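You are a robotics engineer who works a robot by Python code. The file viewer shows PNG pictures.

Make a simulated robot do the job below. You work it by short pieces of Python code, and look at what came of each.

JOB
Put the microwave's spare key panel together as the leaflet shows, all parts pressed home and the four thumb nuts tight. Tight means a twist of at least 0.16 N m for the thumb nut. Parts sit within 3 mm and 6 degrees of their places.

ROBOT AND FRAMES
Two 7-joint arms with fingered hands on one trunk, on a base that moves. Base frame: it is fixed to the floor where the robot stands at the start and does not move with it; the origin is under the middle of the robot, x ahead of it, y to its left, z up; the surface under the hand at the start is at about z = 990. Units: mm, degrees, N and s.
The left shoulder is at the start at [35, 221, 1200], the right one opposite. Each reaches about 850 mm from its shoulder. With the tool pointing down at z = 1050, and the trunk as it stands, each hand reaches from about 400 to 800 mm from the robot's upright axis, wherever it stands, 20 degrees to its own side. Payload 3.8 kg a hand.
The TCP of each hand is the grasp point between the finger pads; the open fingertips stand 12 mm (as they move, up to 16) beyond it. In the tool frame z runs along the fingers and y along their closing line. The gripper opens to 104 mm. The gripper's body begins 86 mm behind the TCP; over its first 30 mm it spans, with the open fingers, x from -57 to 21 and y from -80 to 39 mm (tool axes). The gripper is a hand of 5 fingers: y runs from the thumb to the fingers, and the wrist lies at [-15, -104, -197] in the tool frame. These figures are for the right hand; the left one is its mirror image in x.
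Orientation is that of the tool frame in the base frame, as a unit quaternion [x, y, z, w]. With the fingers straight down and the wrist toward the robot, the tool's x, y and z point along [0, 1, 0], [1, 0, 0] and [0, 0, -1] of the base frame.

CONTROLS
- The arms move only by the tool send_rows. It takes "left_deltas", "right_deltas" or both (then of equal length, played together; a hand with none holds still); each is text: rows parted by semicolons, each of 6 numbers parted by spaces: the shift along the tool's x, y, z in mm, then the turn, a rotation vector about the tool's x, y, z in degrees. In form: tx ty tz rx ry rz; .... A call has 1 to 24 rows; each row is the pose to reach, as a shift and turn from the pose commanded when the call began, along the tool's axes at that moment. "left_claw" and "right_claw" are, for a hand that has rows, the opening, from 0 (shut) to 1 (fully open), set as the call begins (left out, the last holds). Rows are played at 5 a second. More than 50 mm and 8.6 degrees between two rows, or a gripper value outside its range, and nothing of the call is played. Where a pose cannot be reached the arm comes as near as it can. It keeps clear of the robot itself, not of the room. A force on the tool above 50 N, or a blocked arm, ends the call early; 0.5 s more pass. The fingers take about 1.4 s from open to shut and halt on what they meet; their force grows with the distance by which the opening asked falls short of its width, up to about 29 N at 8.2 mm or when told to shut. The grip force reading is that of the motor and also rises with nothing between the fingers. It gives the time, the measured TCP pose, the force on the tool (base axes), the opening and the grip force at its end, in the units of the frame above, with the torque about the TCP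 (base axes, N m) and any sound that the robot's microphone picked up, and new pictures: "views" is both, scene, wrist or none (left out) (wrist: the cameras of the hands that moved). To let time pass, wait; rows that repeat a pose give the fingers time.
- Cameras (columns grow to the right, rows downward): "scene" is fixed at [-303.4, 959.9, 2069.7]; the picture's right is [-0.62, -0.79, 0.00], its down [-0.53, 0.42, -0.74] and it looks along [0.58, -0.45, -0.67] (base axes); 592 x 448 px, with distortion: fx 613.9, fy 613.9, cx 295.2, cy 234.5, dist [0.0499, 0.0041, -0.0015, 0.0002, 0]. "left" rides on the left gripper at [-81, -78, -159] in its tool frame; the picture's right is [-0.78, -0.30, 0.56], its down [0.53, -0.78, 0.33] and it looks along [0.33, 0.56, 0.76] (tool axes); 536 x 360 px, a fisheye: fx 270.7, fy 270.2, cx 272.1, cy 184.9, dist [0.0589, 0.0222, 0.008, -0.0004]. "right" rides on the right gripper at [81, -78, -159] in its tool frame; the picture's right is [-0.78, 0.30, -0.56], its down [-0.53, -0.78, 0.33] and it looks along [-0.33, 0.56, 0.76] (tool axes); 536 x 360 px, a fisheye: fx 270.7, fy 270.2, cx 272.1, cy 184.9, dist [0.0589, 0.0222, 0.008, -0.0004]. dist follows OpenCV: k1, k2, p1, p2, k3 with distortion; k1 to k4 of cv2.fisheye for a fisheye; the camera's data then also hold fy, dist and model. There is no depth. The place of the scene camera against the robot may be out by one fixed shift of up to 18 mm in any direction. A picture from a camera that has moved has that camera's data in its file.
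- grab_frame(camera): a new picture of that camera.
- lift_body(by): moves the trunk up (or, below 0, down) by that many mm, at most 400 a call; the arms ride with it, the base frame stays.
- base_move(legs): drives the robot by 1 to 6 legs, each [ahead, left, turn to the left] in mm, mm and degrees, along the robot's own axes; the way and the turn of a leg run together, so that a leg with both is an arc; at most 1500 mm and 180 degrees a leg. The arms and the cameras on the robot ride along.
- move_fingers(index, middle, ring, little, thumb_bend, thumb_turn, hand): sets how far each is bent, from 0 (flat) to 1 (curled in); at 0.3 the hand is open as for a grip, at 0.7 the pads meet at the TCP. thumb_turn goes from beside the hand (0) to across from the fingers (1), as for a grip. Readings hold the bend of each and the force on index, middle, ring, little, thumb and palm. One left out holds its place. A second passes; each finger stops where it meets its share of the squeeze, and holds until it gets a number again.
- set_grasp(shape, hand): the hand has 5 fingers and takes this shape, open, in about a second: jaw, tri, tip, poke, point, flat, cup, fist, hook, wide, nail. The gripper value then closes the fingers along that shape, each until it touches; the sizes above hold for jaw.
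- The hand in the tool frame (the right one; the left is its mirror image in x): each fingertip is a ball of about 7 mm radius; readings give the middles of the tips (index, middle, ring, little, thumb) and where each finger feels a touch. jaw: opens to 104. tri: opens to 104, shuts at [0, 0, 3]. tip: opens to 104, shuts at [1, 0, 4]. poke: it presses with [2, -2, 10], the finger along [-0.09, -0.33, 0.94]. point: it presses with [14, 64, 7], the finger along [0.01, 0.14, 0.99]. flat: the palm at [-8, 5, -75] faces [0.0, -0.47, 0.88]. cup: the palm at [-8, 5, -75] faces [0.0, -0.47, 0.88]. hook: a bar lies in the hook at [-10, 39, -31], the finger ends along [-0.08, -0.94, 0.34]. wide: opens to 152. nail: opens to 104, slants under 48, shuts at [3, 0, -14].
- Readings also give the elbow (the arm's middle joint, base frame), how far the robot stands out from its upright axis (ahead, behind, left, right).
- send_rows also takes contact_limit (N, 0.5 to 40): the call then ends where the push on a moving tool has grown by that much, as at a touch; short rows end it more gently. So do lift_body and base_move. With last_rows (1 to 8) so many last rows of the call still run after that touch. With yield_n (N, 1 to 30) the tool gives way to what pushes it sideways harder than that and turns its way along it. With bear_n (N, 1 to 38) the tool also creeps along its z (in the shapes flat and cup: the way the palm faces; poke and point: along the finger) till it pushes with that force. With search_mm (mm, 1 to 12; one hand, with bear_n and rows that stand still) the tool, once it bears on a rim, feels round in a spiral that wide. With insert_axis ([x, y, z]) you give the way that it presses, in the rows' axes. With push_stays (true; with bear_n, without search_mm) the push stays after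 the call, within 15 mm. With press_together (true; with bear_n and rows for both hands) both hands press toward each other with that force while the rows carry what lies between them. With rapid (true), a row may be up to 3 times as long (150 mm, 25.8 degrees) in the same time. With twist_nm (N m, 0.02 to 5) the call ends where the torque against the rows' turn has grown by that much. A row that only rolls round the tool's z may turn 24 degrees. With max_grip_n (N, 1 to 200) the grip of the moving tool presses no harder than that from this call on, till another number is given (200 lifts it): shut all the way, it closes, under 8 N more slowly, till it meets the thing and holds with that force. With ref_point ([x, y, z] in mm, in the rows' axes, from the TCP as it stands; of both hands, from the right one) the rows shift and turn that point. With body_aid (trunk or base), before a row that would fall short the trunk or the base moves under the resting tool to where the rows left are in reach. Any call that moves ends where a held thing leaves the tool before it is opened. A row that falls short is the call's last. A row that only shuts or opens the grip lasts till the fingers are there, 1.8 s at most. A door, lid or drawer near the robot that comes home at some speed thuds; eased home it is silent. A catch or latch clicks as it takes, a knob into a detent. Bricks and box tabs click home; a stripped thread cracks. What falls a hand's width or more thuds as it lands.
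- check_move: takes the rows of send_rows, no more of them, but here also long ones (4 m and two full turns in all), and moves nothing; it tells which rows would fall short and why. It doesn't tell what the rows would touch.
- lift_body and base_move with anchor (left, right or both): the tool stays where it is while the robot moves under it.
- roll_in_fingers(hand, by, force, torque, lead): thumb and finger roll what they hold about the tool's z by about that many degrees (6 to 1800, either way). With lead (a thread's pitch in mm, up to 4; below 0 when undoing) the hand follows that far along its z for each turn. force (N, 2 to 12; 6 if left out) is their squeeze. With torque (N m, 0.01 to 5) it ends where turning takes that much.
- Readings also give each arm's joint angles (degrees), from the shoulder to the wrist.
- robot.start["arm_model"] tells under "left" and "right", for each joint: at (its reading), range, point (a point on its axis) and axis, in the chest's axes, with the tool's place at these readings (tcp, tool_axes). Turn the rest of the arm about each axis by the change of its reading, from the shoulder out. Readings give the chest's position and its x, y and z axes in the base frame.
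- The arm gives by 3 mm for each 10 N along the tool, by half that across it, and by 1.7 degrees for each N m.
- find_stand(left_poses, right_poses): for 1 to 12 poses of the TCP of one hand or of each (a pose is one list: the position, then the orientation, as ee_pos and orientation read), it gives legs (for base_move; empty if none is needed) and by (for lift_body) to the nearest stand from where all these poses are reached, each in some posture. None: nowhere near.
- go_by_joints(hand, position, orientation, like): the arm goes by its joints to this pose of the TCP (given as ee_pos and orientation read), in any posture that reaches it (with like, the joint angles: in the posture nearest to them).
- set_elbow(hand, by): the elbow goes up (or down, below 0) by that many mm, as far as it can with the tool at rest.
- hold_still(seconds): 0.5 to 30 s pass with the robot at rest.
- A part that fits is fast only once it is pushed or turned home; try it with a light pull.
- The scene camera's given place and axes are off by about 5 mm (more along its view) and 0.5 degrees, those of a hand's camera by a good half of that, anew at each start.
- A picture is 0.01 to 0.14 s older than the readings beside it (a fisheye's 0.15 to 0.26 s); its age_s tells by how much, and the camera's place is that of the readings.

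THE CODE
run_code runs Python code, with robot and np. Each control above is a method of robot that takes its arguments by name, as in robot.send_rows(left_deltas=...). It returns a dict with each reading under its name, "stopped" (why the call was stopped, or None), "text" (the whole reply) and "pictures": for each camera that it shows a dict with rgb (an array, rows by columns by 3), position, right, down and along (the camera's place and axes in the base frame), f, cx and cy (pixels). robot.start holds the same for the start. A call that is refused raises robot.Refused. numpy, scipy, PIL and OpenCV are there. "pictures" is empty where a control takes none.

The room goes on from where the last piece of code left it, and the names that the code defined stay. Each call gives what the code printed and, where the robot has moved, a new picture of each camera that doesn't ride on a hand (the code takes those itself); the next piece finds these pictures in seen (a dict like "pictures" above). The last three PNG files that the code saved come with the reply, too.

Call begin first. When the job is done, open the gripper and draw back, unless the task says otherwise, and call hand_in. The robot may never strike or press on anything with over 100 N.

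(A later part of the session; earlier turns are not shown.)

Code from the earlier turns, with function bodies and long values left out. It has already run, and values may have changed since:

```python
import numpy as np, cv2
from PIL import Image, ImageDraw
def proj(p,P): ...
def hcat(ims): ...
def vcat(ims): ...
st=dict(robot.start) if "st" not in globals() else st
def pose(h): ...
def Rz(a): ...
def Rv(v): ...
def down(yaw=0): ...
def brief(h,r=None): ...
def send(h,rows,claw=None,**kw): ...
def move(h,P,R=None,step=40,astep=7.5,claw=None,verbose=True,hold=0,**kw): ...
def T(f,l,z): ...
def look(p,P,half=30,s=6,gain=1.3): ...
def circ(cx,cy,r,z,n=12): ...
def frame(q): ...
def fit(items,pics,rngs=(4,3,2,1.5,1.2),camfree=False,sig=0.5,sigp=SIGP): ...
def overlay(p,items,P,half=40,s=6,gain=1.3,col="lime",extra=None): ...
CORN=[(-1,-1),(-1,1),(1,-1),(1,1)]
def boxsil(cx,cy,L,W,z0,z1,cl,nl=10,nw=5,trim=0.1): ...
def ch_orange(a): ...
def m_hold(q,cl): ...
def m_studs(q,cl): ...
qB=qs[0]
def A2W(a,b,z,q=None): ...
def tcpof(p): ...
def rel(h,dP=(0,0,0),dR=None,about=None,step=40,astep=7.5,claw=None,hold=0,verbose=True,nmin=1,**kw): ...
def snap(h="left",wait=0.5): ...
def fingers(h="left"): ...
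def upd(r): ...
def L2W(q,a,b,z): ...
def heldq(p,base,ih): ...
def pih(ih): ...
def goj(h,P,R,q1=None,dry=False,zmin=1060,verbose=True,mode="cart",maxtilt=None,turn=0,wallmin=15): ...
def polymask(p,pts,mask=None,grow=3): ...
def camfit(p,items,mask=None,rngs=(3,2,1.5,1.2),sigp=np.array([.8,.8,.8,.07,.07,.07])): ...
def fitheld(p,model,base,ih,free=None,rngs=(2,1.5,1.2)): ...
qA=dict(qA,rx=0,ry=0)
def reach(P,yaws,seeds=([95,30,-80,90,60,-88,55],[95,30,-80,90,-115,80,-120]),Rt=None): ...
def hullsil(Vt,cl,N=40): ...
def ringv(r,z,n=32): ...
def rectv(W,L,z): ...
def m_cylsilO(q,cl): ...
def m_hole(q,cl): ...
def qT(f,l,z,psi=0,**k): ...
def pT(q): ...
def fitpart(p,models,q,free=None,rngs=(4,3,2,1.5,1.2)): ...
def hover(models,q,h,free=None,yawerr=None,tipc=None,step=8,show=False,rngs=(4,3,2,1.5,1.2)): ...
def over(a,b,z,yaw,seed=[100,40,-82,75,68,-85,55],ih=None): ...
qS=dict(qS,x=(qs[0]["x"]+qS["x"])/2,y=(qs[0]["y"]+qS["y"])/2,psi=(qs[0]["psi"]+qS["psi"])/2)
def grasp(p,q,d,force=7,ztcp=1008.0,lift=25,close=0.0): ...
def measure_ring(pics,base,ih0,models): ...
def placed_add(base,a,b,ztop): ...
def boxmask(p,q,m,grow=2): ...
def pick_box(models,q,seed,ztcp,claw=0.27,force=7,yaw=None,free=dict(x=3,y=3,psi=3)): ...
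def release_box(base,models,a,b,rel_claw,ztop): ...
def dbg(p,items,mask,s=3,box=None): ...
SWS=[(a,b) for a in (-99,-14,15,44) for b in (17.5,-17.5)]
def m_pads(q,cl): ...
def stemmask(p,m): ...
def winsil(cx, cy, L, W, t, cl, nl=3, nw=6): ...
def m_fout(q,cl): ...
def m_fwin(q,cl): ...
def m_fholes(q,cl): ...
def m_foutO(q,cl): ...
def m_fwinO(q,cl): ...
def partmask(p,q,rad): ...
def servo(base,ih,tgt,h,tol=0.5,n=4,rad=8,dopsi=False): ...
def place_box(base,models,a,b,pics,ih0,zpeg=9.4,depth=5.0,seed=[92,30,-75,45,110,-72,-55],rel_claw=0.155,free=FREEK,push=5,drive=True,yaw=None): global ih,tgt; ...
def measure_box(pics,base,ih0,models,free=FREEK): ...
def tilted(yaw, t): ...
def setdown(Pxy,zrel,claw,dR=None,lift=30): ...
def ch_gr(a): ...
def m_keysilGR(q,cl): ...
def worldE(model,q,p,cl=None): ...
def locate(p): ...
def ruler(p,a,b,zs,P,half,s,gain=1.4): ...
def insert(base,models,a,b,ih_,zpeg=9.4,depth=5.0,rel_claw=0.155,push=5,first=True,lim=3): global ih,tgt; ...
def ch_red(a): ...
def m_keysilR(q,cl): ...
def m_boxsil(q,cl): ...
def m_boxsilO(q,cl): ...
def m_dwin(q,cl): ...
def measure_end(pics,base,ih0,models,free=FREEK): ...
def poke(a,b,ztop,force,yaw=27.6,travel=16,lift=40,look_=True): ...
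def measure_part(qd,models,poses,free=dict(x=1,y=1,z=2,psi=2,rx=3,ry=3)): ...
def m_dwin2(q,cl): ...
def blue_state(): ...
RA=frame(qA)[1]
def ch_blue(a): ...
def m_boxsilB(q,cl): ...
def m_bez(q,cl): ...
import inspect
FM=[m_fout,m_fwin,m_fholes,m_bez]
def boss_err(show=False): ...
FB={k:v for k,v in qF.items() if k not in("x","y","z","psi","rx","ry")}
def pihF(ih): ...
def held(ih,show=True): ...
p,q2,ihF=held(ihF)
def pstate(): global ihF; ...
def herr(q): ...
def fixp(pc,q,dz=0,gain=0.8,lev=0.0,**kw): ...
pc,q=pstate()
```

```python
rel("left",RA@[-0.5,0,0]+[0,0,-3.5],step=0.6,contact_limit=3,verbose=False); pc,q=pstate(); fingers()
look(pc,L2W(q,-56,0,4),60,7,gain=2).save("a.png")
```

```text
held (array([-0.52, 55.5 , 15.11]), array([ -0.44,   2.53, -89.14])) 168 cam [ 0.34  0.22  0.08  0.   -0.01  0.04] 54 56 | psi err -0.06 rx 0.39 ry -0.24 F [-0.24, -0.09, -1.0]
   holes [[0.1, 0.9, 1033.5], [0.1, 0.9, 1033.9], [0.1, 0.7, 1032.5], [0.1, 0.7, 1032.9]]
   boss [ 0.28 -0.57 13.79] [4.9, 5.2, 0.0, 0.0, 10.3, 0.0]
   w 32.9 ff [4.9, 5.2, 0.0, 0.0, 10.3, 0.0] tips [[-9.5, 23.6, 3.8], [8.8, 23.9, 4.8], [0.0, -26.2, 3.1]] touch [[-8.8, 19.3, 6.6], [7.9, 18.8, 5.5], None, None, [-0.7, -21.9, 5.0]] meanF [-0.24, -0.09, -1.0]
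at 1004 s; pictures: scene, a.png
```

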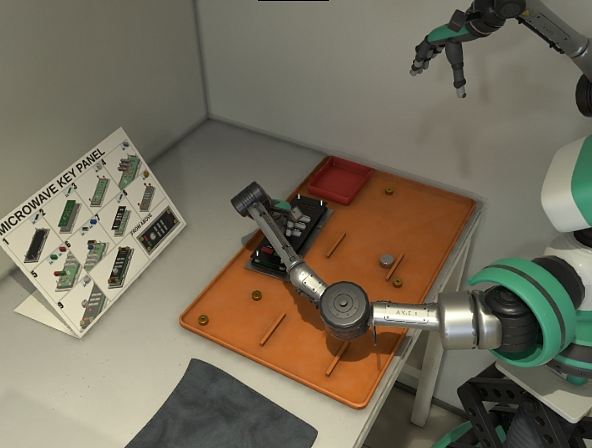

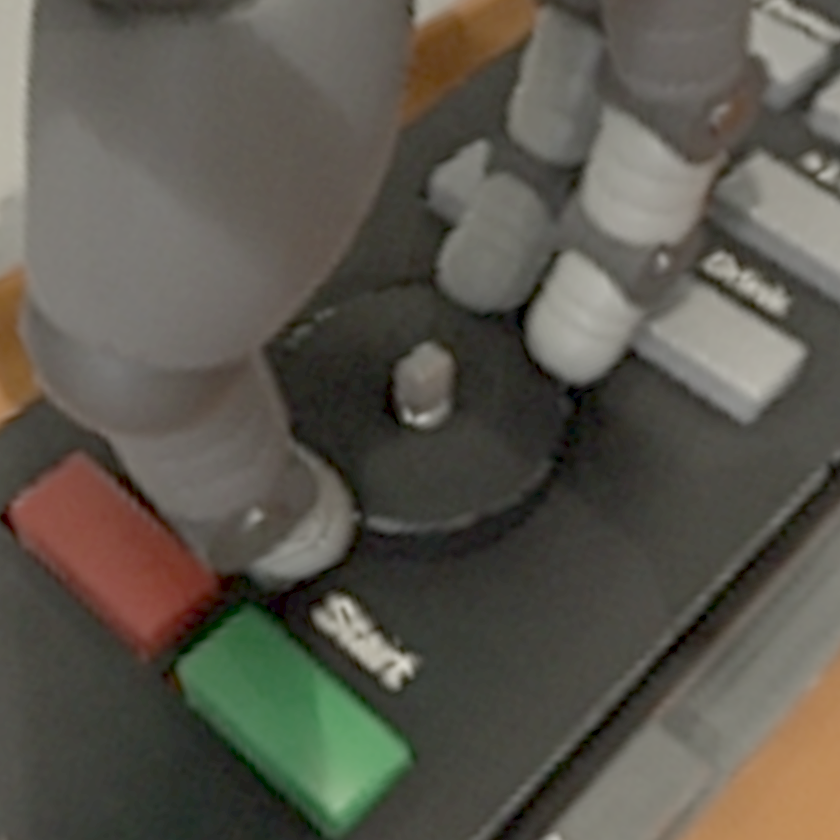

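```python
send("left",[[0]*6]*2,claw=0.42); fingers()
rel("left",[0,0,30],step=4,verbose=False,contact_limit=3); fingers()
p=snap()
qP=dict(FB,x=qS["x"],y=qS["y"],z=1032.2,psi=qS["psi"],rx=0,ry=0)
cs=[L2W(qP,i*134,j*46,0) for i,j in ((-1,-1),(1,-1),(1,1),(-1,1))]
pc,inf=camfit(p,[(m_hold,qB)],polymask(p,cs)); print(inf["cam"],inf["inl"])
qq,info=fitpart(pc,[m_fout,m_bez],qP,dict(x=.3,y=.3,z=2,psi=.15,rx=1,ry=1),rngs=(3,2,1.5,1.2)); print(pT(qq),herr(qq).round(1).tolist(),info["inl"],info["n"])
overlay(pc,[(m,qq) for m in (m_fout,m_bez)]+[(m_hold,qB)],L2W(qq,0,0,0),160,3,gain=2).save("b.png")
```

```text
w 42.5 ff [0.0, 0.1, 0.1, 0.1, 0.0, 0.0] tips [[-8.5, 29.2, 3.7], [8.3, 29.1, 3.8], [-1.0, -31.0, 3.5]] touch None meanF [0.06, 0.16, 0.04]
   w 42.5 ff [0.0, 0.0, 0.1, 0.0, 0.0, 0.0] tips [[-8.5, 29.2, 3.7], [8.3, 29.1, 3.8], [-1.0, -31.0, 3.5]] touch None meanF None
[[ 1.27 -0.17  0.16 -0.01 -0.04  0.03]] 58
f 674.8 l 1.7 z 1032.8 psi(T) 4.7 rx 0.1 ry -0.1 [[-0.2, 0.3, 1032.6], [-0.1, 0.3, 1032.8], [-0.2, -0.4, 1032.7], [-0.1, -0.4, 1032.9]] 96 110
at 1009 s; pictures: scene, b.png
```

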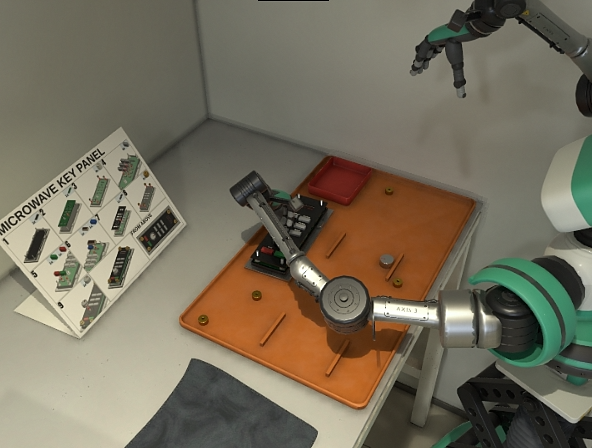

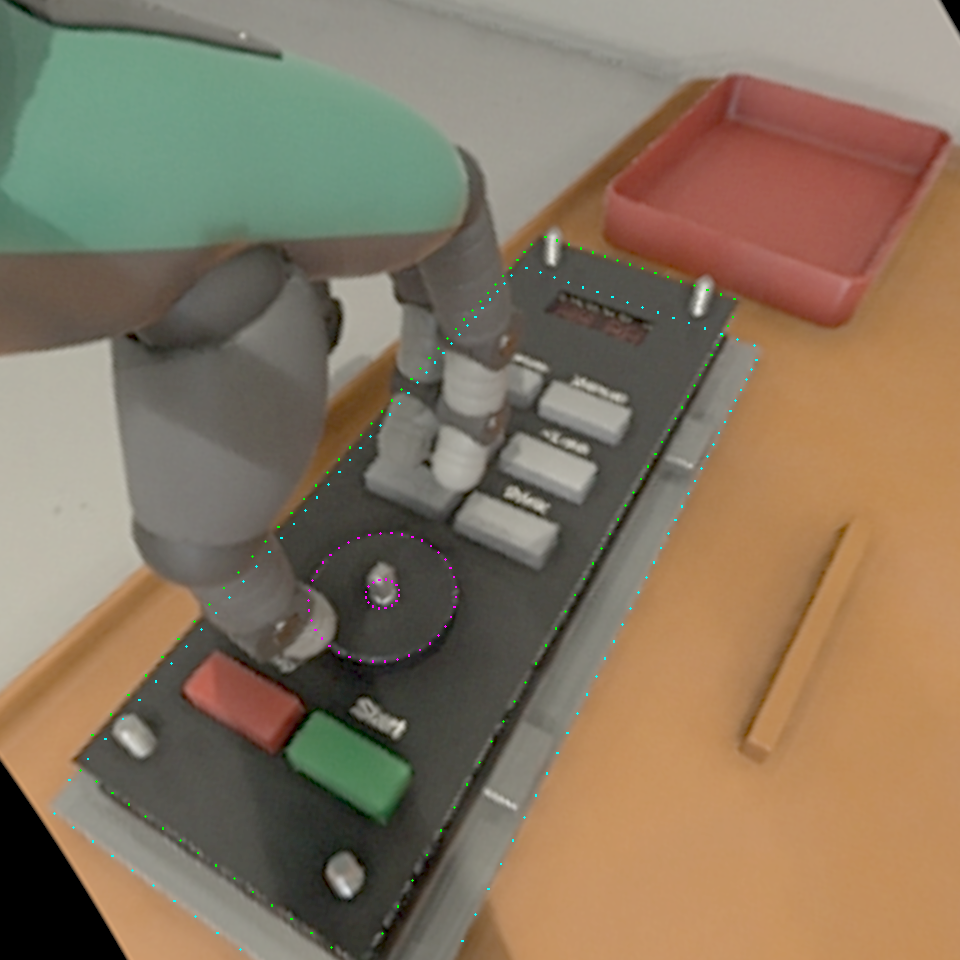

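```python
VP=[p]
rel("left",[0,0,25],step=15,verbose=False)
upd(robot.set_grasp(shape="tip",hand="left")); send("left",[[0]*6],claw=0.1)
for (a,b,z,yaw,seed) in [(40,-30,1100,-30,[92,45,-72,65,90,-78,-15]),(60,-40,1095,27,[100,40,-82,75,68,-85,55]),(-60,-40,1095,27,[100,45,-85,72,55,-82,65]),(-150,-20,1090,0,[95,55,-80,70,70,-75,30])]:
    goj("left",A2W(a,b,z,qS),down(yaw),q1=seed,zmin=1065,verbose=False); VP.append(snap())
brief("left")
vcat([hcat([Image.fromarray(x["rgb"]) for x in VP[1:3]]),hcat([Image.fromarray(x["rgb"]) for x in VP[3:5]])]).save("a.png")
```

```text
left p [ 534.8  387.5 1090. ] z [ 0. -0. -1.] yaw 0.0 F [0.2, 0.8, 0.8] M [0.06, -0.03, 0.01] w 7.8 gf 0.1 ff [0.0, 0.0, 0.0, 0.1, 0.0, 0.0] | stop: None
at 1022 s; pictures: scene, a.png
```

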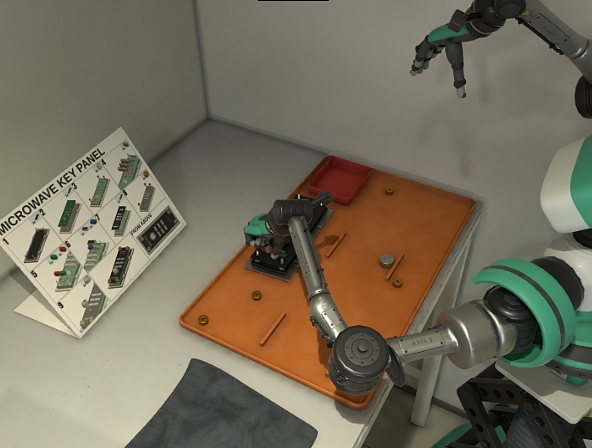

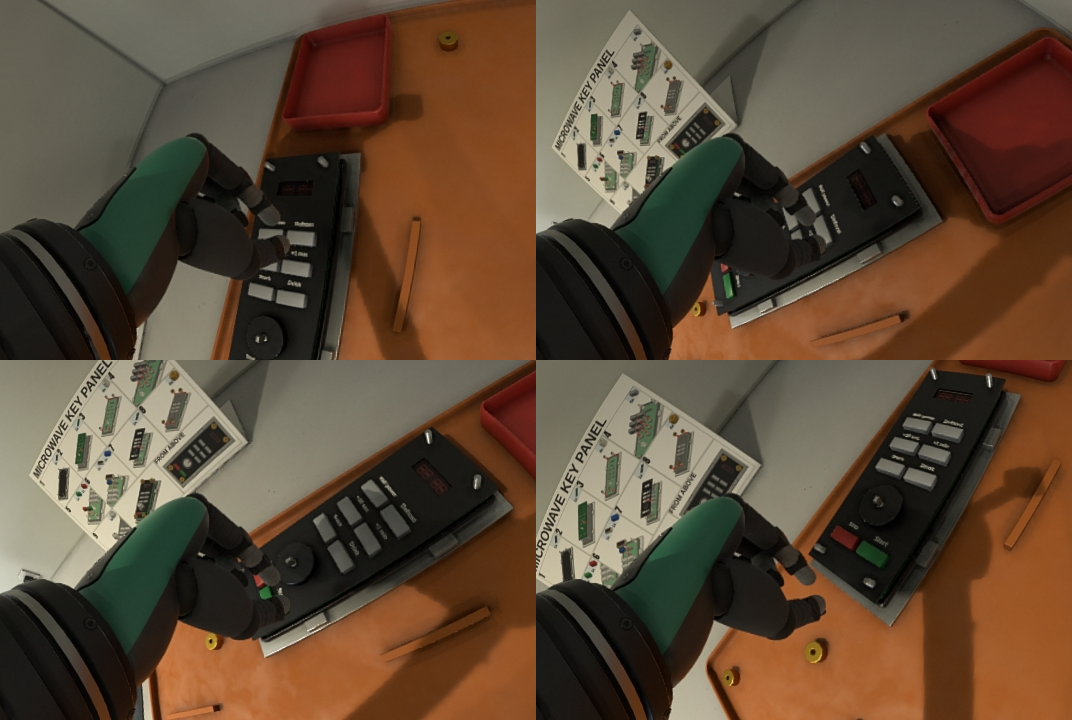

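```python
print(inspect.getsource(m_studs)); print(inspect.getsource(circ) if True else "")
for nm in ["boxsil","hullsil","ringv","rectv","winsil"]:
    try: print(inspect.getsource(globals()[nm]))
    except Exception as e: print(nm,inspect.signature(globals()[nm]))
print(qS, fit.__doc__)
vcat([hcat([look(x,A2W(0,0,1025,qS),150,2,gain=2) for x in VP[1:3]]),hcat([look(x,A2W(0,0,1025,qS),150,2,gain=2) for x in VP[3:5]])]).save("a.png")
hcat([look(VP[4],T(646,214,1004),22,10),look(VP[4],T(711,336,1004),22,10),look(VP[1],T(527,-294,1004),22,10)]).save("b.png")
```

```text
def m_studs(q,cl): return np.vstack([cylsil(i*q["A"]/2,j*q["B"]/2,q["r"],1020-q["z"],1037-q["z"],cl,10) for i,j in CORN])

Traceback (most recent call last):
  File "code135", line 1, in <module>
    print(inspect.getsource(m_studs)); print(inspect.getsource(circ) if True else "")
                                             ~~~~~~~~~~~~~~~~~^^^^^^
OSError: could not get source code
at 1022 s; pictures: none, as the robot has not moved
```

```python
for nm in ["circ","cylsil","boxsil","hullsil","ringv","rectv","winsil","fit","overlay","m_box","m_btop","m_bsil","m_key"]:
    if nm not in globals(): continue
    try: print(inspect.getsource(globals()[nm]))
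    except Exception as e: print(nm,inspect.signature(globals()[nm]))
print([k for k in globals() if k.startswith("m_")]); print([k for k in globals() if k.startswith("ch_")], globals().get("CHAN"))
vcat([hcat([look(x,A2W(0,0,1025,qS),150,2,gain=2) for x in VP[1:3]]),hcat([look(x,A2W(0,0,1025,qS),150,2,gain=2) for x in VP[3:5]])]).save("a.png")
hcat([look(VP[4],T(646,214,1004),22,10),look(VP[4],T(711,336,1004),22,10),look(VP[1],T(527,-294,1004),22,10)]).save("b.png")
```

```text
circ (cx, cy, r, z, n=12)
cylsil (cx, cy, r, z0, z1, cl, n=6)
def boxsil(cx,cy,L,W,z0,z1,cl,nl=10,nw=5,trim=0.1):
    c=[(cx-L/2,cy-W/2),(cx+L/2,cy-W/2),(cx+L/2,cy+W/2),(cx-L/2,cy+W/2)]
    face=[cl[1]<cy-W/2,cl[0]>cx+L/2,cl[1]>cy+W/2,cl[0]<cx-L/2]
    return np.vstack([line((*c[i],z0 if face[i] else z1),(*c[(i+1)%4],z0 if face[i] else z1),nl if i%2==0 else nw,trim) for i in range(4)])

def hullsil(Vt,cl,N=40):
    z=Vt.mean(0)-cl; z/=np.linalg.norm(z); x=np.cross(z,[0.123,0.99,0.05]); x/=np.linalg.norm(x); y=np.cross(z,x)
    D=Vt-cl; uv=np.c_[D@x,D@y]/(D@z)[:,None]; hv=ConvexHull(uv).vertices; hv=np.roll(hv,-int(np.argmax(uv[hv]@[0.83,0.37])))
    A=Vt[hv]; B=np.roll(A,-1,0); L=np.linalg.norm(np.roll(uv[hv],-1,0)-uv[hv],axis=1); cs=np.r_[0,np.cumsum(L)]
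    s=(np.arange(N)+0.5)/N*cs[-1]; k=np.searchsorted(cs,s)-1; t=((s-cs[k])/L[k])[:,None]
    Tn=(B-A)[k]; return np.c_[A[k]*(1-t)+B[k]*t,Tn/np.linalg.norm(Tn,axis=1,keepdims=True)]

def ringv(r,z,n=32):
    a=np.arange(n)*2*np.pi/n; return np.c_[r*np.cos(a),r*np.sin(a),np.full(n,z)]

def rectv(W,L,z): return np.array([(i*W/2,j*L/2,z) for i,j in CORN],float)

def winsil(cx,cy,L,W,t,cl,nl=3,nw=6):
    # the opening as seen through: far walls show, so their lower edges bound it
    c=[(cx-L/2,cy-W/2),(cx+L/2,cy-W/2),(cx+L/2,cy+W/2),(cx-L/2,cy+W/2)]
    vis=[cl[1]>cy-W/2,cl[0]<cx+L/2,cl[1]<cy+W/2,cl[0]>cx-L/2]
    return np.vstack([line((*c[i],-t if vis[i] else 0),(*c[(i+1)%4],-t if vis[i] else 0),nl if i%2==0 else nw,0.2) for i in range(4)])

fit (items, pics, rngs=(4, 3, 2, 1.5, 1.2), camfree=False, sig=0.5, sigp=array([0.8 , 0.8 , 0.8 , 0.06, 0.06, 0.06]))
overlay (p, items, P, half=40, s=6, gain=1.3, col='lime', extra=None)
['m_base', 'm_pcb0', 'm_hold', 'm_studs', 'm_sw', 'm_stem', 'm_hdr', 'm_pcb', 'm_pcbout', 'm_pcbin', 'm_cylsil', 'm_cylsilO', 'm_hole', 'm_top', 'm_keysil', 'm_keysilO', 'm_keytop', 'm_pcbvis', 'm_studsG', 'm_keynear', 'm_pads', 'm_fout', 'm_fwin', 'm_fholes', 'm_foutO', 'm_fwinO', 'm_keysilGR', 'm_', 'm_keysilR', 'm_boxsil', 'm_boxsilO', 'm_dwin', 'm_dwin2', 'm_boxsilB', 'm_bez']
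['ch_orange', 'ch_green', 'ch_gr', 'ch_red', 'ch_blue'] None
at 1022 s; pictures: a.png, b.png
```

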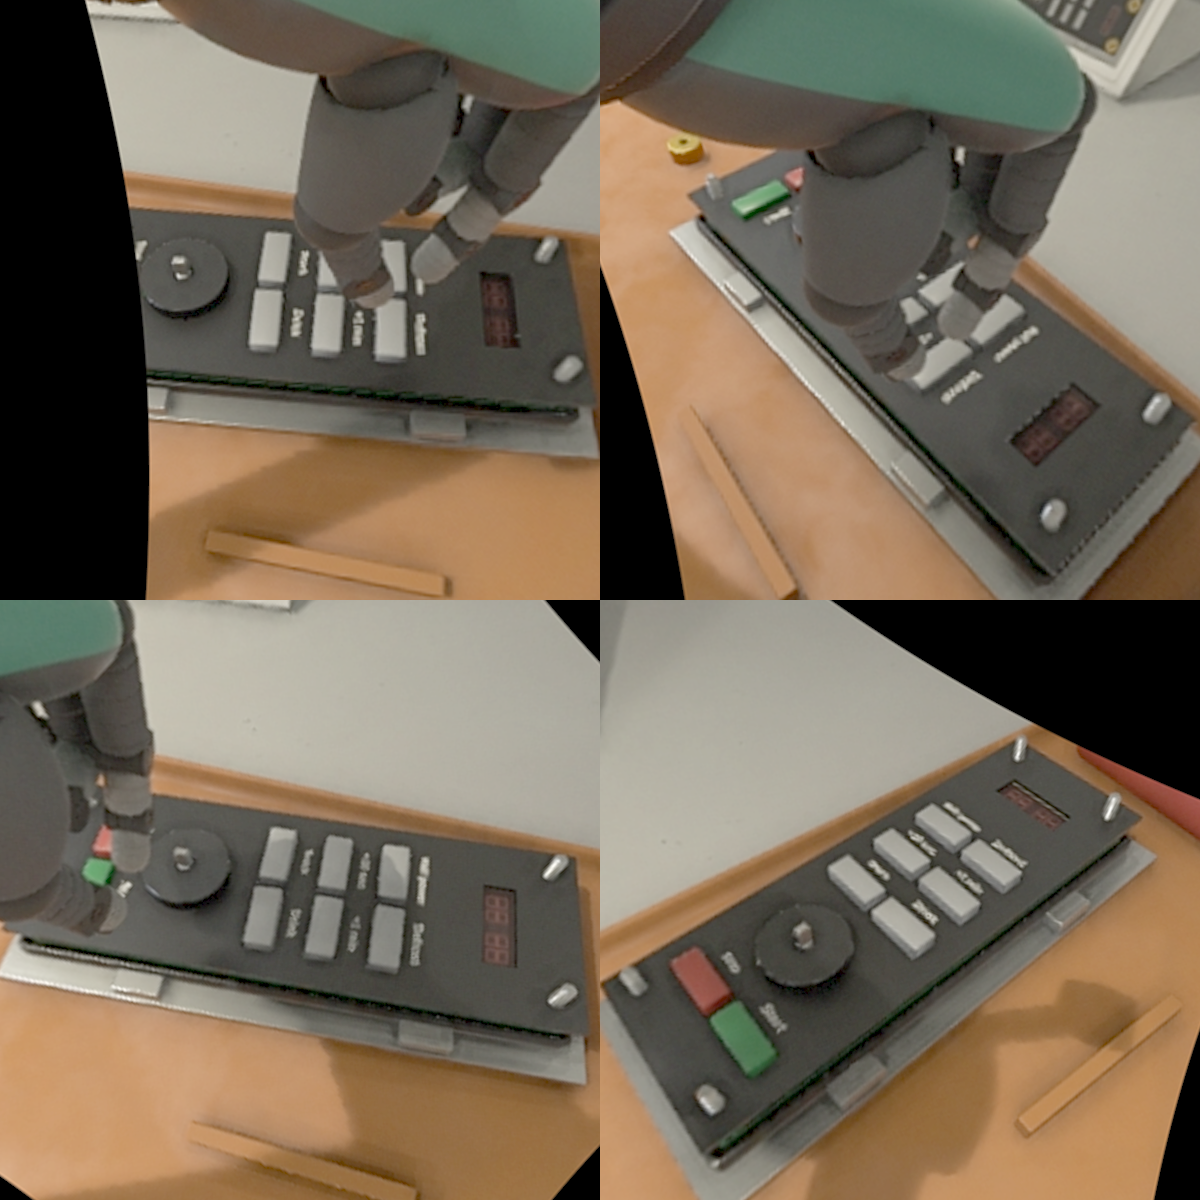

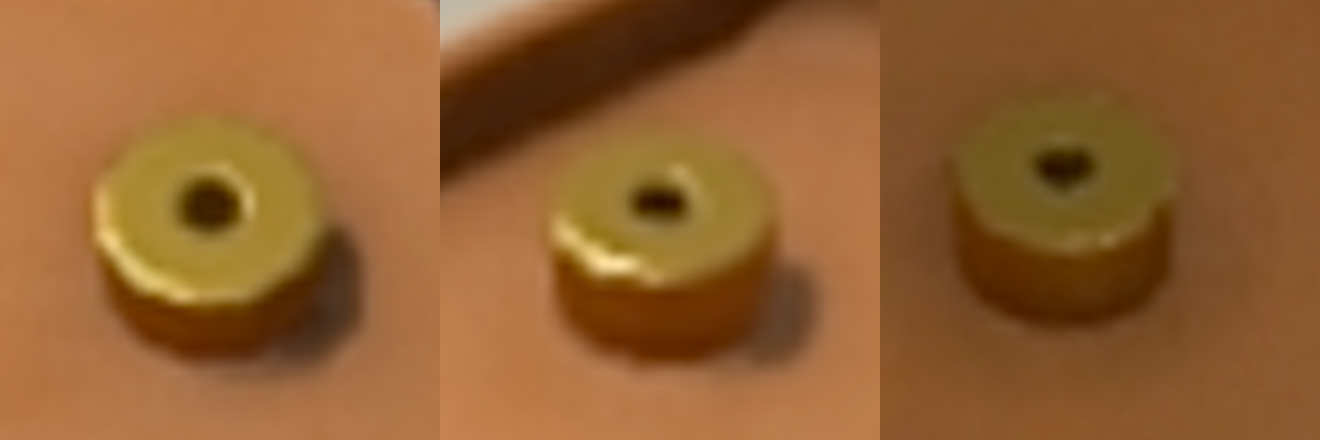

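```python
def m_keysP(q,cl): return np.vstack([hullsil(np.vstack([rectv(q["kw"],q["kl"],0),rectv(q["kw"],q["kl"],q["kh"]-.6),rectv(q["kw"]-1.2,q["kl"]-1.2,q["kh"])])+[a,b,0],cl,20) for a,b in SWS])
def m_studP(q,cl): return np.vstack([hullsil(np.vstack([ringv(q["sr"],0,16),ringv(q["sr"],q["sh"]-1,16),ringv(q["sr"]-1,q["sh"],16)])+[i*121,j*33,0],cl,16) for i,j in CORN])
def m_ptop(q,cl): return boxsil(0,0,q["L"],q["W"],0,0,cl,30,12,0.03)
qP.update(kw=13,kl=30,kh=5.5,sr=3,sh=13.3,z=1032.7)
def holdmask(p,m=None):
    m=(p["mask"] if m is None else m)
    return m
def plmask(p): return polymask(p,[L2W(qP,i*134,j*46,0) for i,j in ((-1,-1),(1,-1),(1,1),(-1,1))])
VC=[camfit(x,[(m_hold,qB)],plmask(x))[0] for x in VP]
qs,ps,info=fit([(m_keysP,qP,dict(x=1,y=1,z=1,psi=.3,kw=.5,kl=.5,kh=1,sr=.3,sh=1.5)),(m_studP,qP,{}),(m_fout,qP,{})],VC,rngs=(2.5,2,1.5,1.2,1.2))
print({k:round(float(v),2) for k,v in qs[0].items()},info["inl"],info["n"]); print({k:round(float(v),2) for k,v in qs[1].items()})
qq=qs[0]
vcat([hcat([overlay(x,[(m,qq) for m in (m_keysP,m_studP,m_fout)],A2W(a,0,1030,qS),75,4,gain=2) for x,a in ((VC[1],70),(VC[2],70))]),hcat([overlay(x,[(m,qq) for m in (m_keysP,m_studP,m_fout)],A2W(a,0,1030,qS),75,4,gain=2) for x,a in ((VC[3],70),(VC[4],-70))])]).save("a.png")
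```

```text
{'L': 268.11, 'W': 92.01, 't': 2.49, 't2': 2.43, 'ww': 15.0, 'wl': 32.25, 'dw': 15.85, 'dl': 42.35, 'r': 3.2, 'ba': -56.19, 'br': 21.04, 'bh': 8.9, 'bi': 4.77, 'x': 621.58, 'y': 262.88, 'z': 1032.44, 'psi': 27.56, 'rx': 0.0, 'ry': 0.0, 'kw': 13.7, 'kl': 30.64, 'kh': 4.72, 'sr': 3.0, 'sh': 13.93} 936 1124
{'L': 268.11, 'W': 92.01, 't': 2.49, 't2': 2.43, 'ww': 15.0, 'wl': 32.25, 'dw': 15.85, 'dl': 42.35, 'r': 3.2, 'ba': -56.19, 'br': 21.04, 'bh': 8.9, 'bi': 4.77, 'x': 621.58, 'y': 262.88, 'z': 1032.44, 'psi': 27.56, 'rx': 0.0, 'ry': 0.0, 'kw': 13.7, 'kl': 30.64, 'kh': 4.72, 'sr': 3.0, 'sh': 13.93}
at 1022 s; pictures: a.png
```

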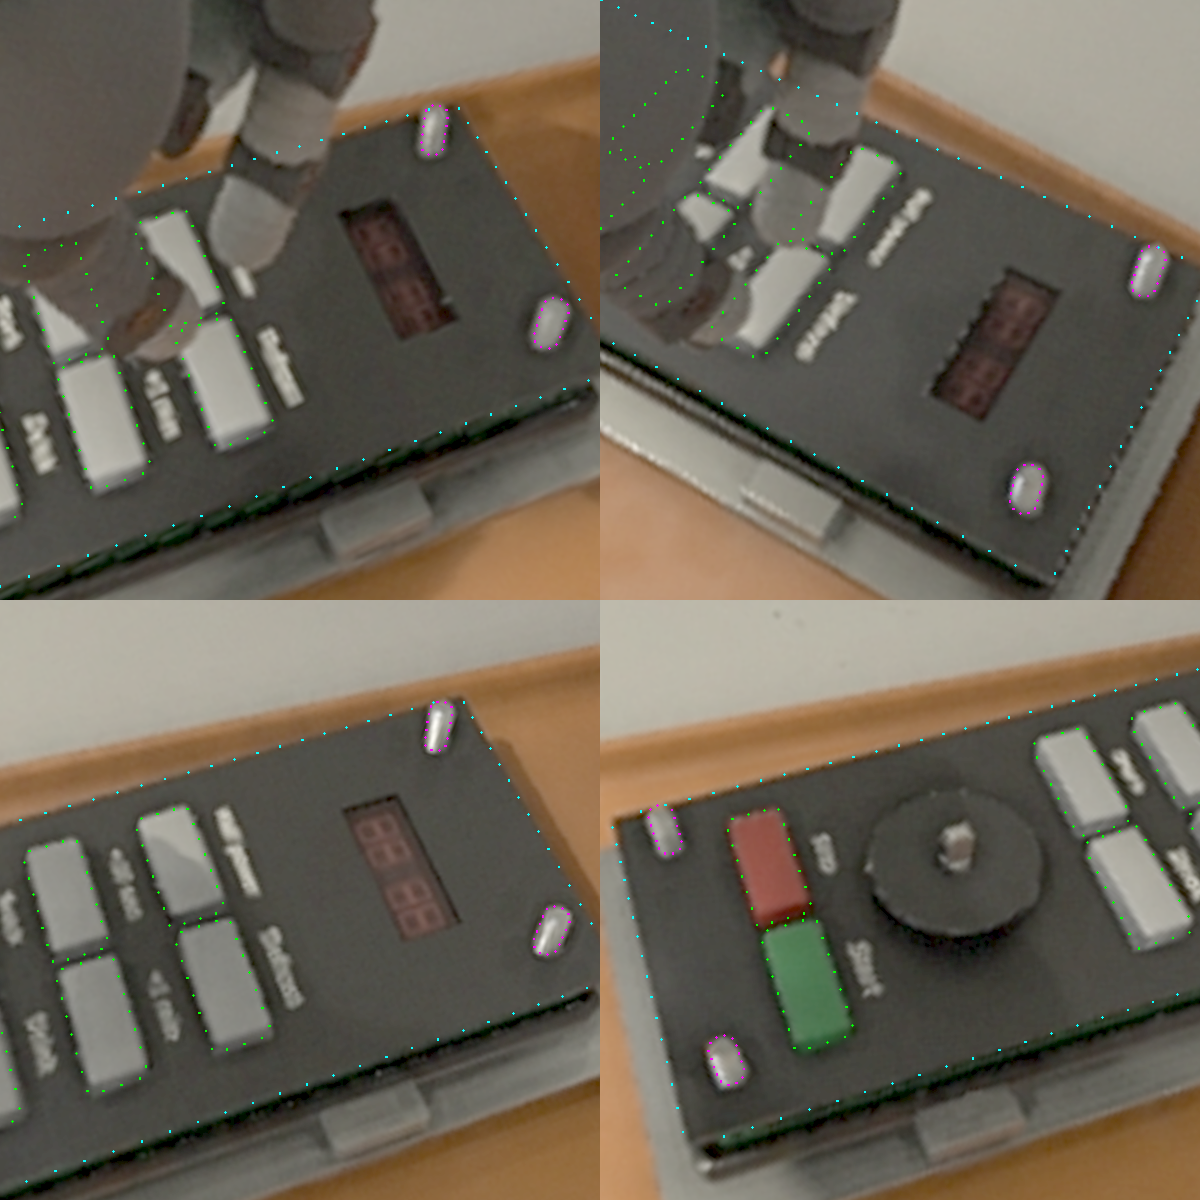

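```python
qP=dict(qq); print(m_hold.__dict__,m_foutO.__dict__,m_cylsilO.__dict__)
def holdvis(p):
    o,R=frame(qB); cl=R.T@(p["position"]-o); X=m_hold(qB,cl); W=X[:,:3]@R.T+o
    oP,RP=frame(qP); A=(W-oP)@RP; C=RP.T@(p["position"]-oP); hid=np.zeros(len(X),bool)
    for z in (0,-8,-15,-22):
        t=(z-A[:,2])/(C[2]-A[:,2]); I=A+(C-A)*t[:,None]; hid|=(np.abs(I[:,0])<137)&(np.abs(I[:,1])<49)
    f=lambda q,cl: m_hold(q,cl)[~hid]; f.__dict__.update(m_hold.__dict__); f.__name__="m_hold"; return f
NUTS=[]   # (a,b,ztop) of nuts already on studs
def cylmask(p,P,r,z0,z1,m,grow=2):
    Vt=np.vstack([ringv(r,z0,20),ringv(r,z1,20)])+[P[0],P[1],0]
    uv=cv2.convexHull(np.round(proj(p,Vt)).astype(np.int32)); cv2.fillConvexPoly(m,uv,0); cv2.polylines(m,[uv],True,0,2*grow+1); return m
def locate(p,mask=None,verbose=False):
    m=(p["mask"] if mask is None else mask).copy()
    for a,b,z in NUTS: cylmask(p,A2W(a,b,0,qP),12,1032,z+1,m)
    pc,inf=camfit(p,[(m_keysP,qP),(m_studP,qP),(m_fout,qP),(holdvis(p),qB)],m)
    pc["info"]=inf
    if verbose: print("  cam",inf["cam"][0],inf["inl"],"/",inf["n"])
    return pc
for x in VP: locate(x,verbose=True)
upd(robot.set_grasp(shape="poke",hand="left")); send("left",[[0]*6],claw=0.0)
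poke(-121,0,1032.4,9,yaw=20,travel=12)
```

```text
{'chan': <function ch_orange at 0x7ffa92f5af20>} {'chan': <function ch_orange at 0x7ffa92f5af20>} {'chan': <function ch_orange at 0x7ffa92f5af20>}
  cam [ 1.47 -0.51  0.38  0.02  0.01  0.07] 268 / 305
  cam [ 0.17 -0.28  0.34 -0.01  0.01  0.  ] 176 / 208
  cam [-0.36 -0.17 -0.37 -0.    0.06 -0.02] 168 / 188
  cam [ 0.51 -0.08 -0.33 -0.09  0.04 -0.05] 250 / 284
  cam [ 0.34  0.01  0.38  0.07  0.06 -0.03] 355 / 381
  tip off [-0.5 -3.   3.9]
left p [ 566.7  372.9 1042.9] z [-0. -0. -1.] yaw 19.8 F [0.8, 0.4, 1.9] M [0.02, -0.03, 0.02] w 0.0 gf 0.0 ff [2.5, 0.0, 0.0, 0.0, 0.0, 0.0] | stop: stopped in row 16 (left hand): the force on the tool changed by as much as was asked; the commanded pose now lies on the row's line, as far along as the tool got
  tip [-0.5  1.8  0.5] F [0.91, 0.24, 2.33] stopped True
at 1033 s; pictures: scene
```

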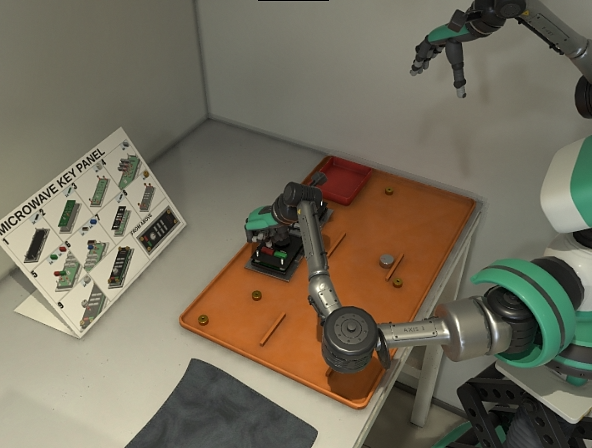

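```python
goj("left",A2W(121,0,1085,qS),down(20),q1=[95,25,-78,80,70,-80,45],zmin=1065,verbose=False)
poke(121,0,1032.4,9,yaw=20,travel=12)
p=snap(); pc,inf=camfit(p,[(m_hold,qB)],plmask(p)); qq,info=fitpart(pc,[m_fout,m_studP],qP,dict(x=.3,y=.3,z=2,psi=.1,rx=.5,ry=.5),rngs=(3,2,1.5,1.2)); print(pT(qq),herr(qq).round(1).tolist(),info["inl"],info["n"])
upd(robot.set_grasp(shape="tip",hand="left")); send("left",[[0]*6],claw=0.31); fingers()
print(robot.roll_in_fingers.__doc__)
for nm,P in (("stud",A2W(a,b,1045,qS)) for a,b in ((-121,-33),(-121,33),(121,-33),(121,33))):
    print(P.round(),reach(P,[-60,-30,0,30,60],seeds=([95,40,-78,75,75,-78,30],[92,45,-70,60,105,-78,-45])))
```

```text
tip off [-1.1 -0.1  4.1]
left p [ 680.5  156.4 1043.9] z [ 0.01 -0.   -1.  ] yaw 19.6 F [-0.5, -0.7, 3.9] M [-0.02, -0.01, -0.01] w 0.0 gf 0.1 ff [3.4, 0.1, 0.0, 0.1, 0.0, 0.0] | stop: stopped in row 17 (left hand): the force on the tool changed by as much as was asked; the commanded pose now lies on the row's line, as far along as the tool got
  tip [0.8 1.4 0.9] F [-0.46, -0.75, 3.92] stopped True
f 675.1 l 0.7 z 1031.5 psi(T) 4.9 rx 0.2 ry -0.3 [[0.8, 0.1, 1031.4], [0.8, 0.1, 1031.8], [0.8, 0.2, 1031.1], [0.8, 0.2, 1031.5]] 71 75
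   w 29.0 ff [0.0, 0.0, 0.1, 0.1, 0.0, 0.0] tips [[-0.8, 19.7, 4.8], [8.6, -4.2, -46.4], [0.3, -22.3, 3.0]] touch None meanF [-0.1, 0.13, 0.11]
None
[ 536.  355. 1045.] [(-60, 35, [75, 63, -55, 76, 106, -80, -50]), (-30, 49, [70, 72, -54, 93, 91, -66, -13]), (0, 41, [73, 74, -59, 103, 69, -68, 29]), (30, 31, [83, 69, -70, 106, 55, -84, 65]), (60, 18, [105, 60, -96, 99, 59, -97, 97])]
[ 595.  385. 1045.] [(-60, 29, [84, 49, -58, 48, 102, -86, -63]), (-30, 45, [76, 60, -55, 72, 90, -70, -24]), (0, 47, [77, 64, -60, 85, 69, -68, 19]), (30, 35, [84, 61, -69, 88, 54, -80, 56]), (60, 23, [98, 52, -89, 81, 55, -92, 87])]
[ 648.  140. 1045.] [(-60, 40, [85, 27, -61, 52, 91, -75, -39]), (-30, 48, [84, 34, -66, 71, 73, -67, 4]), (0, 41, [88, 33, -74, 77, 56, -74, 44]), (30, 29, [96, 25, -86, 72, 54, -86, 76]), (60, 19, [103, 12, -100, 54, 65, -96, 100])]
[ 707.  171. 1045.] [(-60, None), (-30, 42, [87, 22, -61, 44, 74, -66, -13]), (0, 46, [88, 24, -69, 55, 56, -69, 30]), (30, 35, [92, 17, -76, 49, 47, -80, 62]), (60, None)]
at 1046 s; pictures: scene
```

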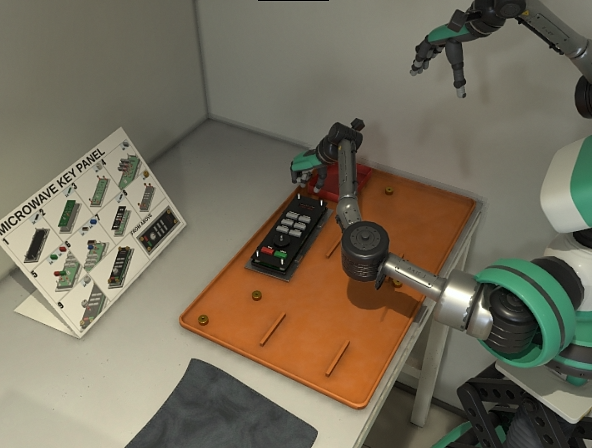

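```python
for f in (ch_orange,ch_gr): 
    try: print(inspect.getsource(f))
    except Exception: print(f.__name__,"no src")
NV=[VP[4]]
P=T(646,214,1060)
goj("left",P+[0,0,25],down(-20),q1=[80,60,-60,85,80,-70,0],zmin=1065,verbose=False)
move("left",T(646,214,1050),down(-20),verbose=False); NV.append(snap())
goj("left",T(646,214,1040),down(25),q1=[90,65,-72,95,60,-80,50],zmin=1025); NV.append(snap())
hcat([look(x,T(646,214,1004),22,10) for x in NV]).save("b.png")
```

```text
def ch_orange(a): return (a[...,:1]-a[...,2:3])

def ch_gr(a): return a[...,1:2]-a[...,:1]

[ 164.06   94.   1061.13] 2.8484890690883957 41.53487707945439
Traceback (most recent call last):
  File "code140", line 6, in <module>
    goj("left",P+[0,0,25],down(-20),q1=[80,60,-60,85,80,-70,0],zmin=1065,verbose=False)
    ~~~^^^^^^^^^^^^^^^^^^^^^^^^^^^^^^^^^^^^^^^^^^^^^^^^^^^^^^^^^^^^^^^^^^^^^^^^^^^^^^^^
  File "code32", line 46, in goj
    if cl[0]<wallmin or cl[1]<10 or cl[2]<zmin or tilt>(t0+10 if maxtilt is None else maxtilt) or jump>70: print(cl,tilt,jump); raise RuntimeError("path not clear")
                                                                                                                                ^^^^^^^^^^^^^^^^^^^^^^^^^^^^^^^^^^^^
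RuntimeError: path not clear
at 1046 s; pictures: none, as the robot has not moved
```

```python
def raise_to(z):
    d=z-pose("left")[0][2]
    if d>1: rel("left",[0,0,d],step=20,verbose=False)
raise_to(1100)
goj("left",P+[0,0,30],down(-20),q1=[80,60,-60,85,80,-70,0],zmin=1065,verbose=False)
move("left",T(646,214,1050),down(-20),verbose=False); NV.append(snap())
goj("left",T(646,214,1042),down(25),q1=[90,65,-72,95,60,-80,50],zmin=1020); NV.append(snap())
hcat([look(x,T(646,214,1004),22,10) for x in NV]).save("b.png")
```

```text
goj q1 [ 84.  82. -72. 103.  63. -71.  49.] margin 41 n 2 wall/elbow/lowest [ 489.   99. 1029.] tilt 3 jump 54
left p [ 512.5  447.1 1042.7] z [ 0.  0. -1.] yaw 25.0 F [-0.1, -0.2, -0.8] M [0.01, 0.0, -0.04] w 29.3 gf 0.1 ff [0.0, 0.0, 0.0, 0.0, 0.0, 0.0] | stop: None
   q [77.6, 81.7, -66.3, 103.5, 62.0, -71.7, 48.9]
at 1055 s; pictures: scene, b.png
```

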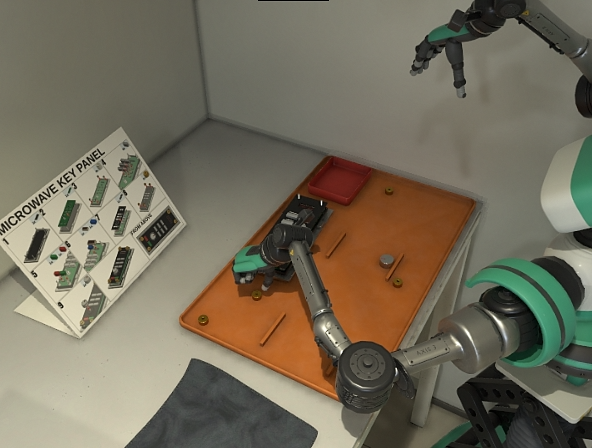

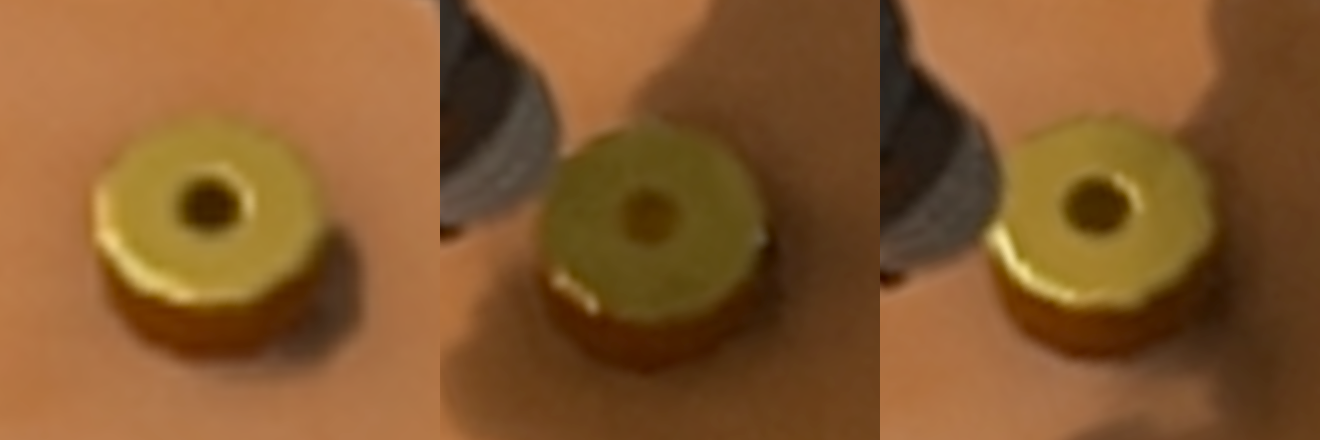

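```python
def ch_hue(a):
    a=a.astype(float); s=a.sum(-1,keepdims=True)+20; return 400*(a[...,1:2]-a[...,:1])/s
def m_ntop(q,cl): return circ(0,0,q["r"]-0.2,-0.3,24)
m_ntop.chan=ch_hue
def m_nbot(q,cl):
    a0=np.arctan2(cl[1],cl[0])+np.radians(np.linspace(-70,70,14)); r=q["r"]
    return np.c_[r*np.cos(a0),r*np.sin(a0),np.full(14,-q["h"]),-np.sin(a0),np.cos(a0),np.zeros(14)]
NM=[m_hole,m_ntop,m_nbot]
qn=qT(646,214,1007,r=11.2,ri=3.2,h=12,c=0.8)
NVc=[locate(x,verbose=True) for x in NV]
qs,ps,info=fit([(m_hole,qn,dict(x=3,y=3,z=3,r=1,ri=.5,h=3)),(m_ntop,qn,{}),(m_nbot,qn,{})],NVc,rngs=(3,2.5,2,1.5,1.2))
qn=qs[0]; print(pT(qn),{k:round(float(qn[k]),2) for k in("r","ri","h")},info["inl"],info["n"])
hcat([overlay(x,[(m,qn) for m in NM],T(646,214,1004),22,10) for x in NVc]).save("b.png")
```

```text
cam [ 0.34  0.01  0.38  0.07  0.06 -0.03] 355 / 381
  cam [ 1.19  0.18  1.03  0.01  0.02 -0.05] 215 / 277
  cam [ 0.85  1.21  0.05 -0.04  0.03 -0.01] 169 / 227
f 646.3 l 214.8 z 1006.9 psi(T) 0.0 rx 0.0 ry 0.0 {'r': 11.91, 'ri': 3.18, 'h': 10.86} 114 142
at 1055 s; pictures: b.png
```

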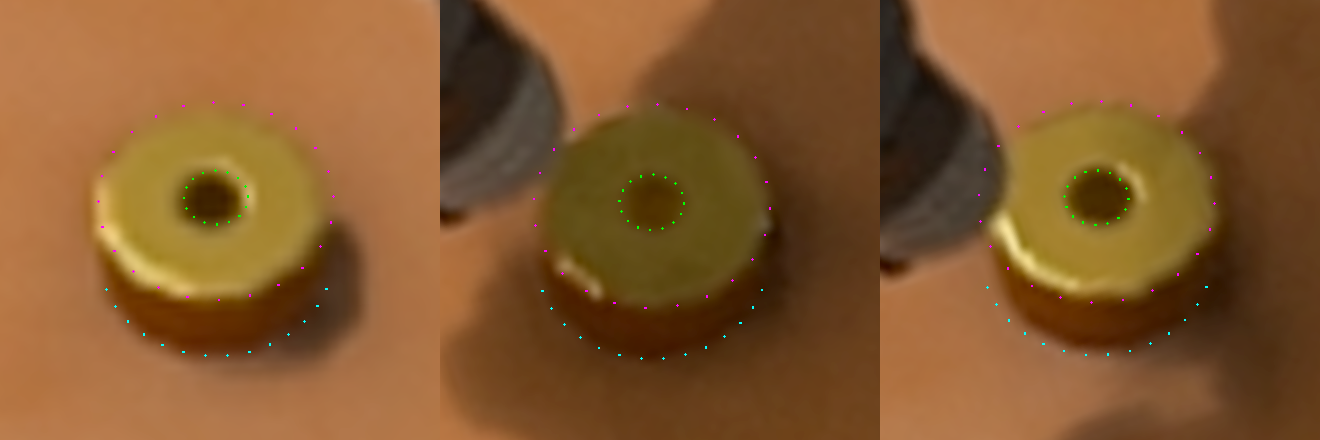

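```python
NB=dict(r=11.7,ri=3.15,h=11.5,c=0.8); qn.update(NB,z=1007.0)
send("left",[[0]*6],claw=0.33)
p,q,d=hover(NM,qn,20); rel("left",d,step=8,verbose=False)
p,q,d=hover(NM,q,8,rngs=(2.5,2,1.5,1.2))
pg,pl,ih0=grasp(p,q,d,force=7,ztcp=1008.2)
ihn=measure_ring([pg,pl],NB,ih0,[m_hole,m_ntop]); print(pih(ihn))
hcat([overlay(x,[(m,heldq(x,NB,ihn)) for m in NM],tcpof(x)[0],25,9) for x in (pg,pl)]).save("b.png")
```

```text
part f 645.6 l 214.1 z 1007.0 psi(T) 0.0 rx 0.0 ry 0.0 inl 42 / 48 pinch off [ 0.3 -0.7 12.7]
  part f 644.8 l 214.2 z 1007.0 psi(T) 0.0 rx 0.0 ry 0.0 inl 39 / 42 pinch off [ 1.1 -0.  11.2]
   w 17.8 ff [7.0, 0.1, 0.0, 0.0, 7.0, 0.0] tips [[-0.2, 15.3, 4.0], [8.1, -3.0, -56.1], [-0.3, -18.0, 3.3]] touch [[-0.4, 9.3, 4.0], None, None, None, [0.5, -12.2, 3.0]] meanF [-0.03, 0.25, 0.0]
  grasp z 1007.6 ih0 (array([-1.51, -1.28,  0.56]), array([0.07, 0.02, 2.23])) w 17.8 [6.9, 0.0, 0.0, 0.0, 7.0, 0.0]
  inhand (array([-0.83, -1.14,  0.58]), array([0. , 0.3, 0. ])) 30 34
  inhand (array([-0.71, -1.24,  0.59]), array([0.49, 0.02, 0.  ])) 26 31
(array([-0.77, -1.19,  0.58]), array([0.17, 0.11, 0.  ]))
at 1064 s; pictures: scene, b.png
```

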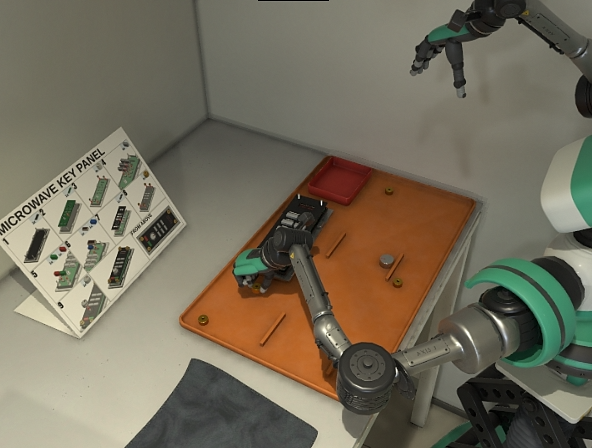

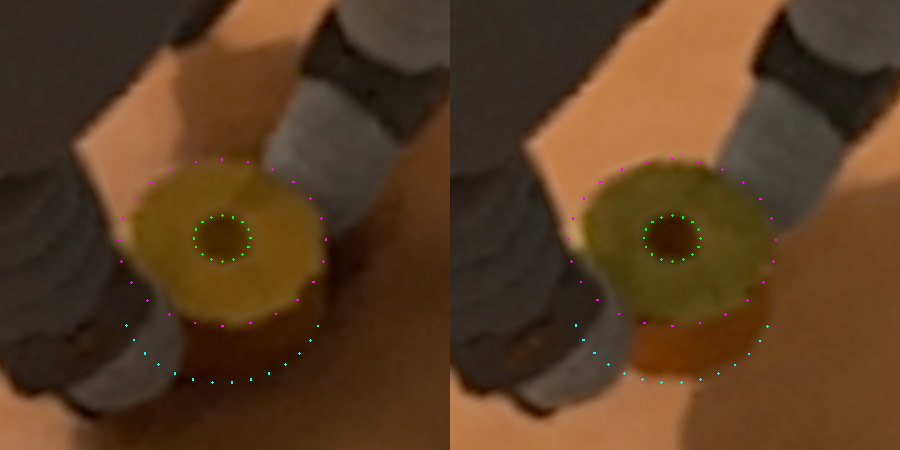

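```python
NB["r"]=11.1
def state(base,ih,tgt,rad=12,verbose=True):
    p=snap(); q=heldq(p,base,ih); m=cylmask(p,[q["x"],q["y"]],rad,q["z"]-base["h"],q["z"]+.5,p["mask"].copy()); pc=locate(p,m); inf=pc["info"]
    q=heldq(pc,base,ih); bot=L2W(q,0,0,-base["h"]); o,R=frame(qA)
    e=R.T@(bot-tgt)
    if verbose: print("  err a,b,z",e.round(2),"psi %.1f rx %.1f ry %.1f"%(q["psi"]-qP["psi"],q["rx"],q["ry"]),"| cam",inf["cam"][0][:3].round(1),inf["inl"],"/",inf["n"],"F",st.get("left_mean force"))
    return pc,q,bot,e
def PW(a,b,z): P=L2W(qP,a,b,0); P[2]=z; return P
raise_to(1095)
a,b=121,-33
over(a,b,1085,15,seed=[92,30,-80,75,55,-80,60],ih=ihn)
p=snap(); ihn=measure_ring([pg,pl,p],NB,ihn,[m_hole,m_ntop]); print(pih(ihn))
tgt=PW(a,b,1046.3)
pc,q,bot,e=servo(NB,ihn,tgt,8,n=1,rad=12)
im0=overlay(pc,[(m,q) for m in NM]+[(m_studP,qP)],tgt+[0,0,8],28,9)
pc,q,bot,e=servo(NB,ihn,tgt,2.5,tol=0.45,rad=12)
hcat([im0,overlay(pc,[(m,q) for m in NM]+[(m_studP,qP)],tgt+[0,0,8],28,9)]).save("b.png")
```

```text
goj q1 [ 96.  29. -79.  74.  56. -82.  59.] margin 33 n 2 wall/elbow/lowest [ 168.  101. 1071.] tilt 3 jump 42
left p [ 648.6  140.8 1085.8] z [-0. -0. -1.] yaw 15.4 F [0.8, 0.0, -0.8] M [-0.03, 0.0, -0.01] w 15.1 gf 6.8 ff [6.3, 0.1, 0.0, 0.1, 6.3, 0.0] | stop: None
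   q [93.0, 28.1, -74.3, 74.4, 52.8, -84.6, 58.2]
  inhand (array([-0.85, -1.26,  0.59]), array([-0.55,  1.02,  0.  ])) 24 34
  inhand (array([-0.78, -1.21,  0.62]), array([ 0.76, -0.19,  0.  ])) 23 34
  inhand (array([-0.72, -0.56,  0.61]), array([-0.11,  0.51,  0.  ])) 26 33
(array([-0.72, -0.56,  0.61]), array([-0.07,  0.36,  0.  ]))
  err a,b,z [ 0.31  1.09 27.51] psi -12.2 rx 0.2 ry -0.0 | cam [-0.6  1.1  0. ] 140 / 176 F [0.24, -0.15, -0.08]
  err a,b,z [ 0.01 -1.22  8.52] psi -12.2 rx 0.2 ry -0.0 | cam [-0.1  0.3  0.2] 126 / 142 F [-0.42, -0.21, -0.38]
  err a,b,z [ 0.1  -1.16  8.63] psi -12.3 rx 0.2 ry -0.0 | cam [0.  0.4 0.2] 120 / 140 F [0.02, -0.26, -0.53]
  err a,b,z [ 0.29 -0.27  1.93] psi -12.2 rx 0.1 ry -0.0 | cam [-0.7 -0.  -0.4] 108 / 130 F [0.25, -0.3, -0.21]
at 1073 s; pictures: scene, b.png
```

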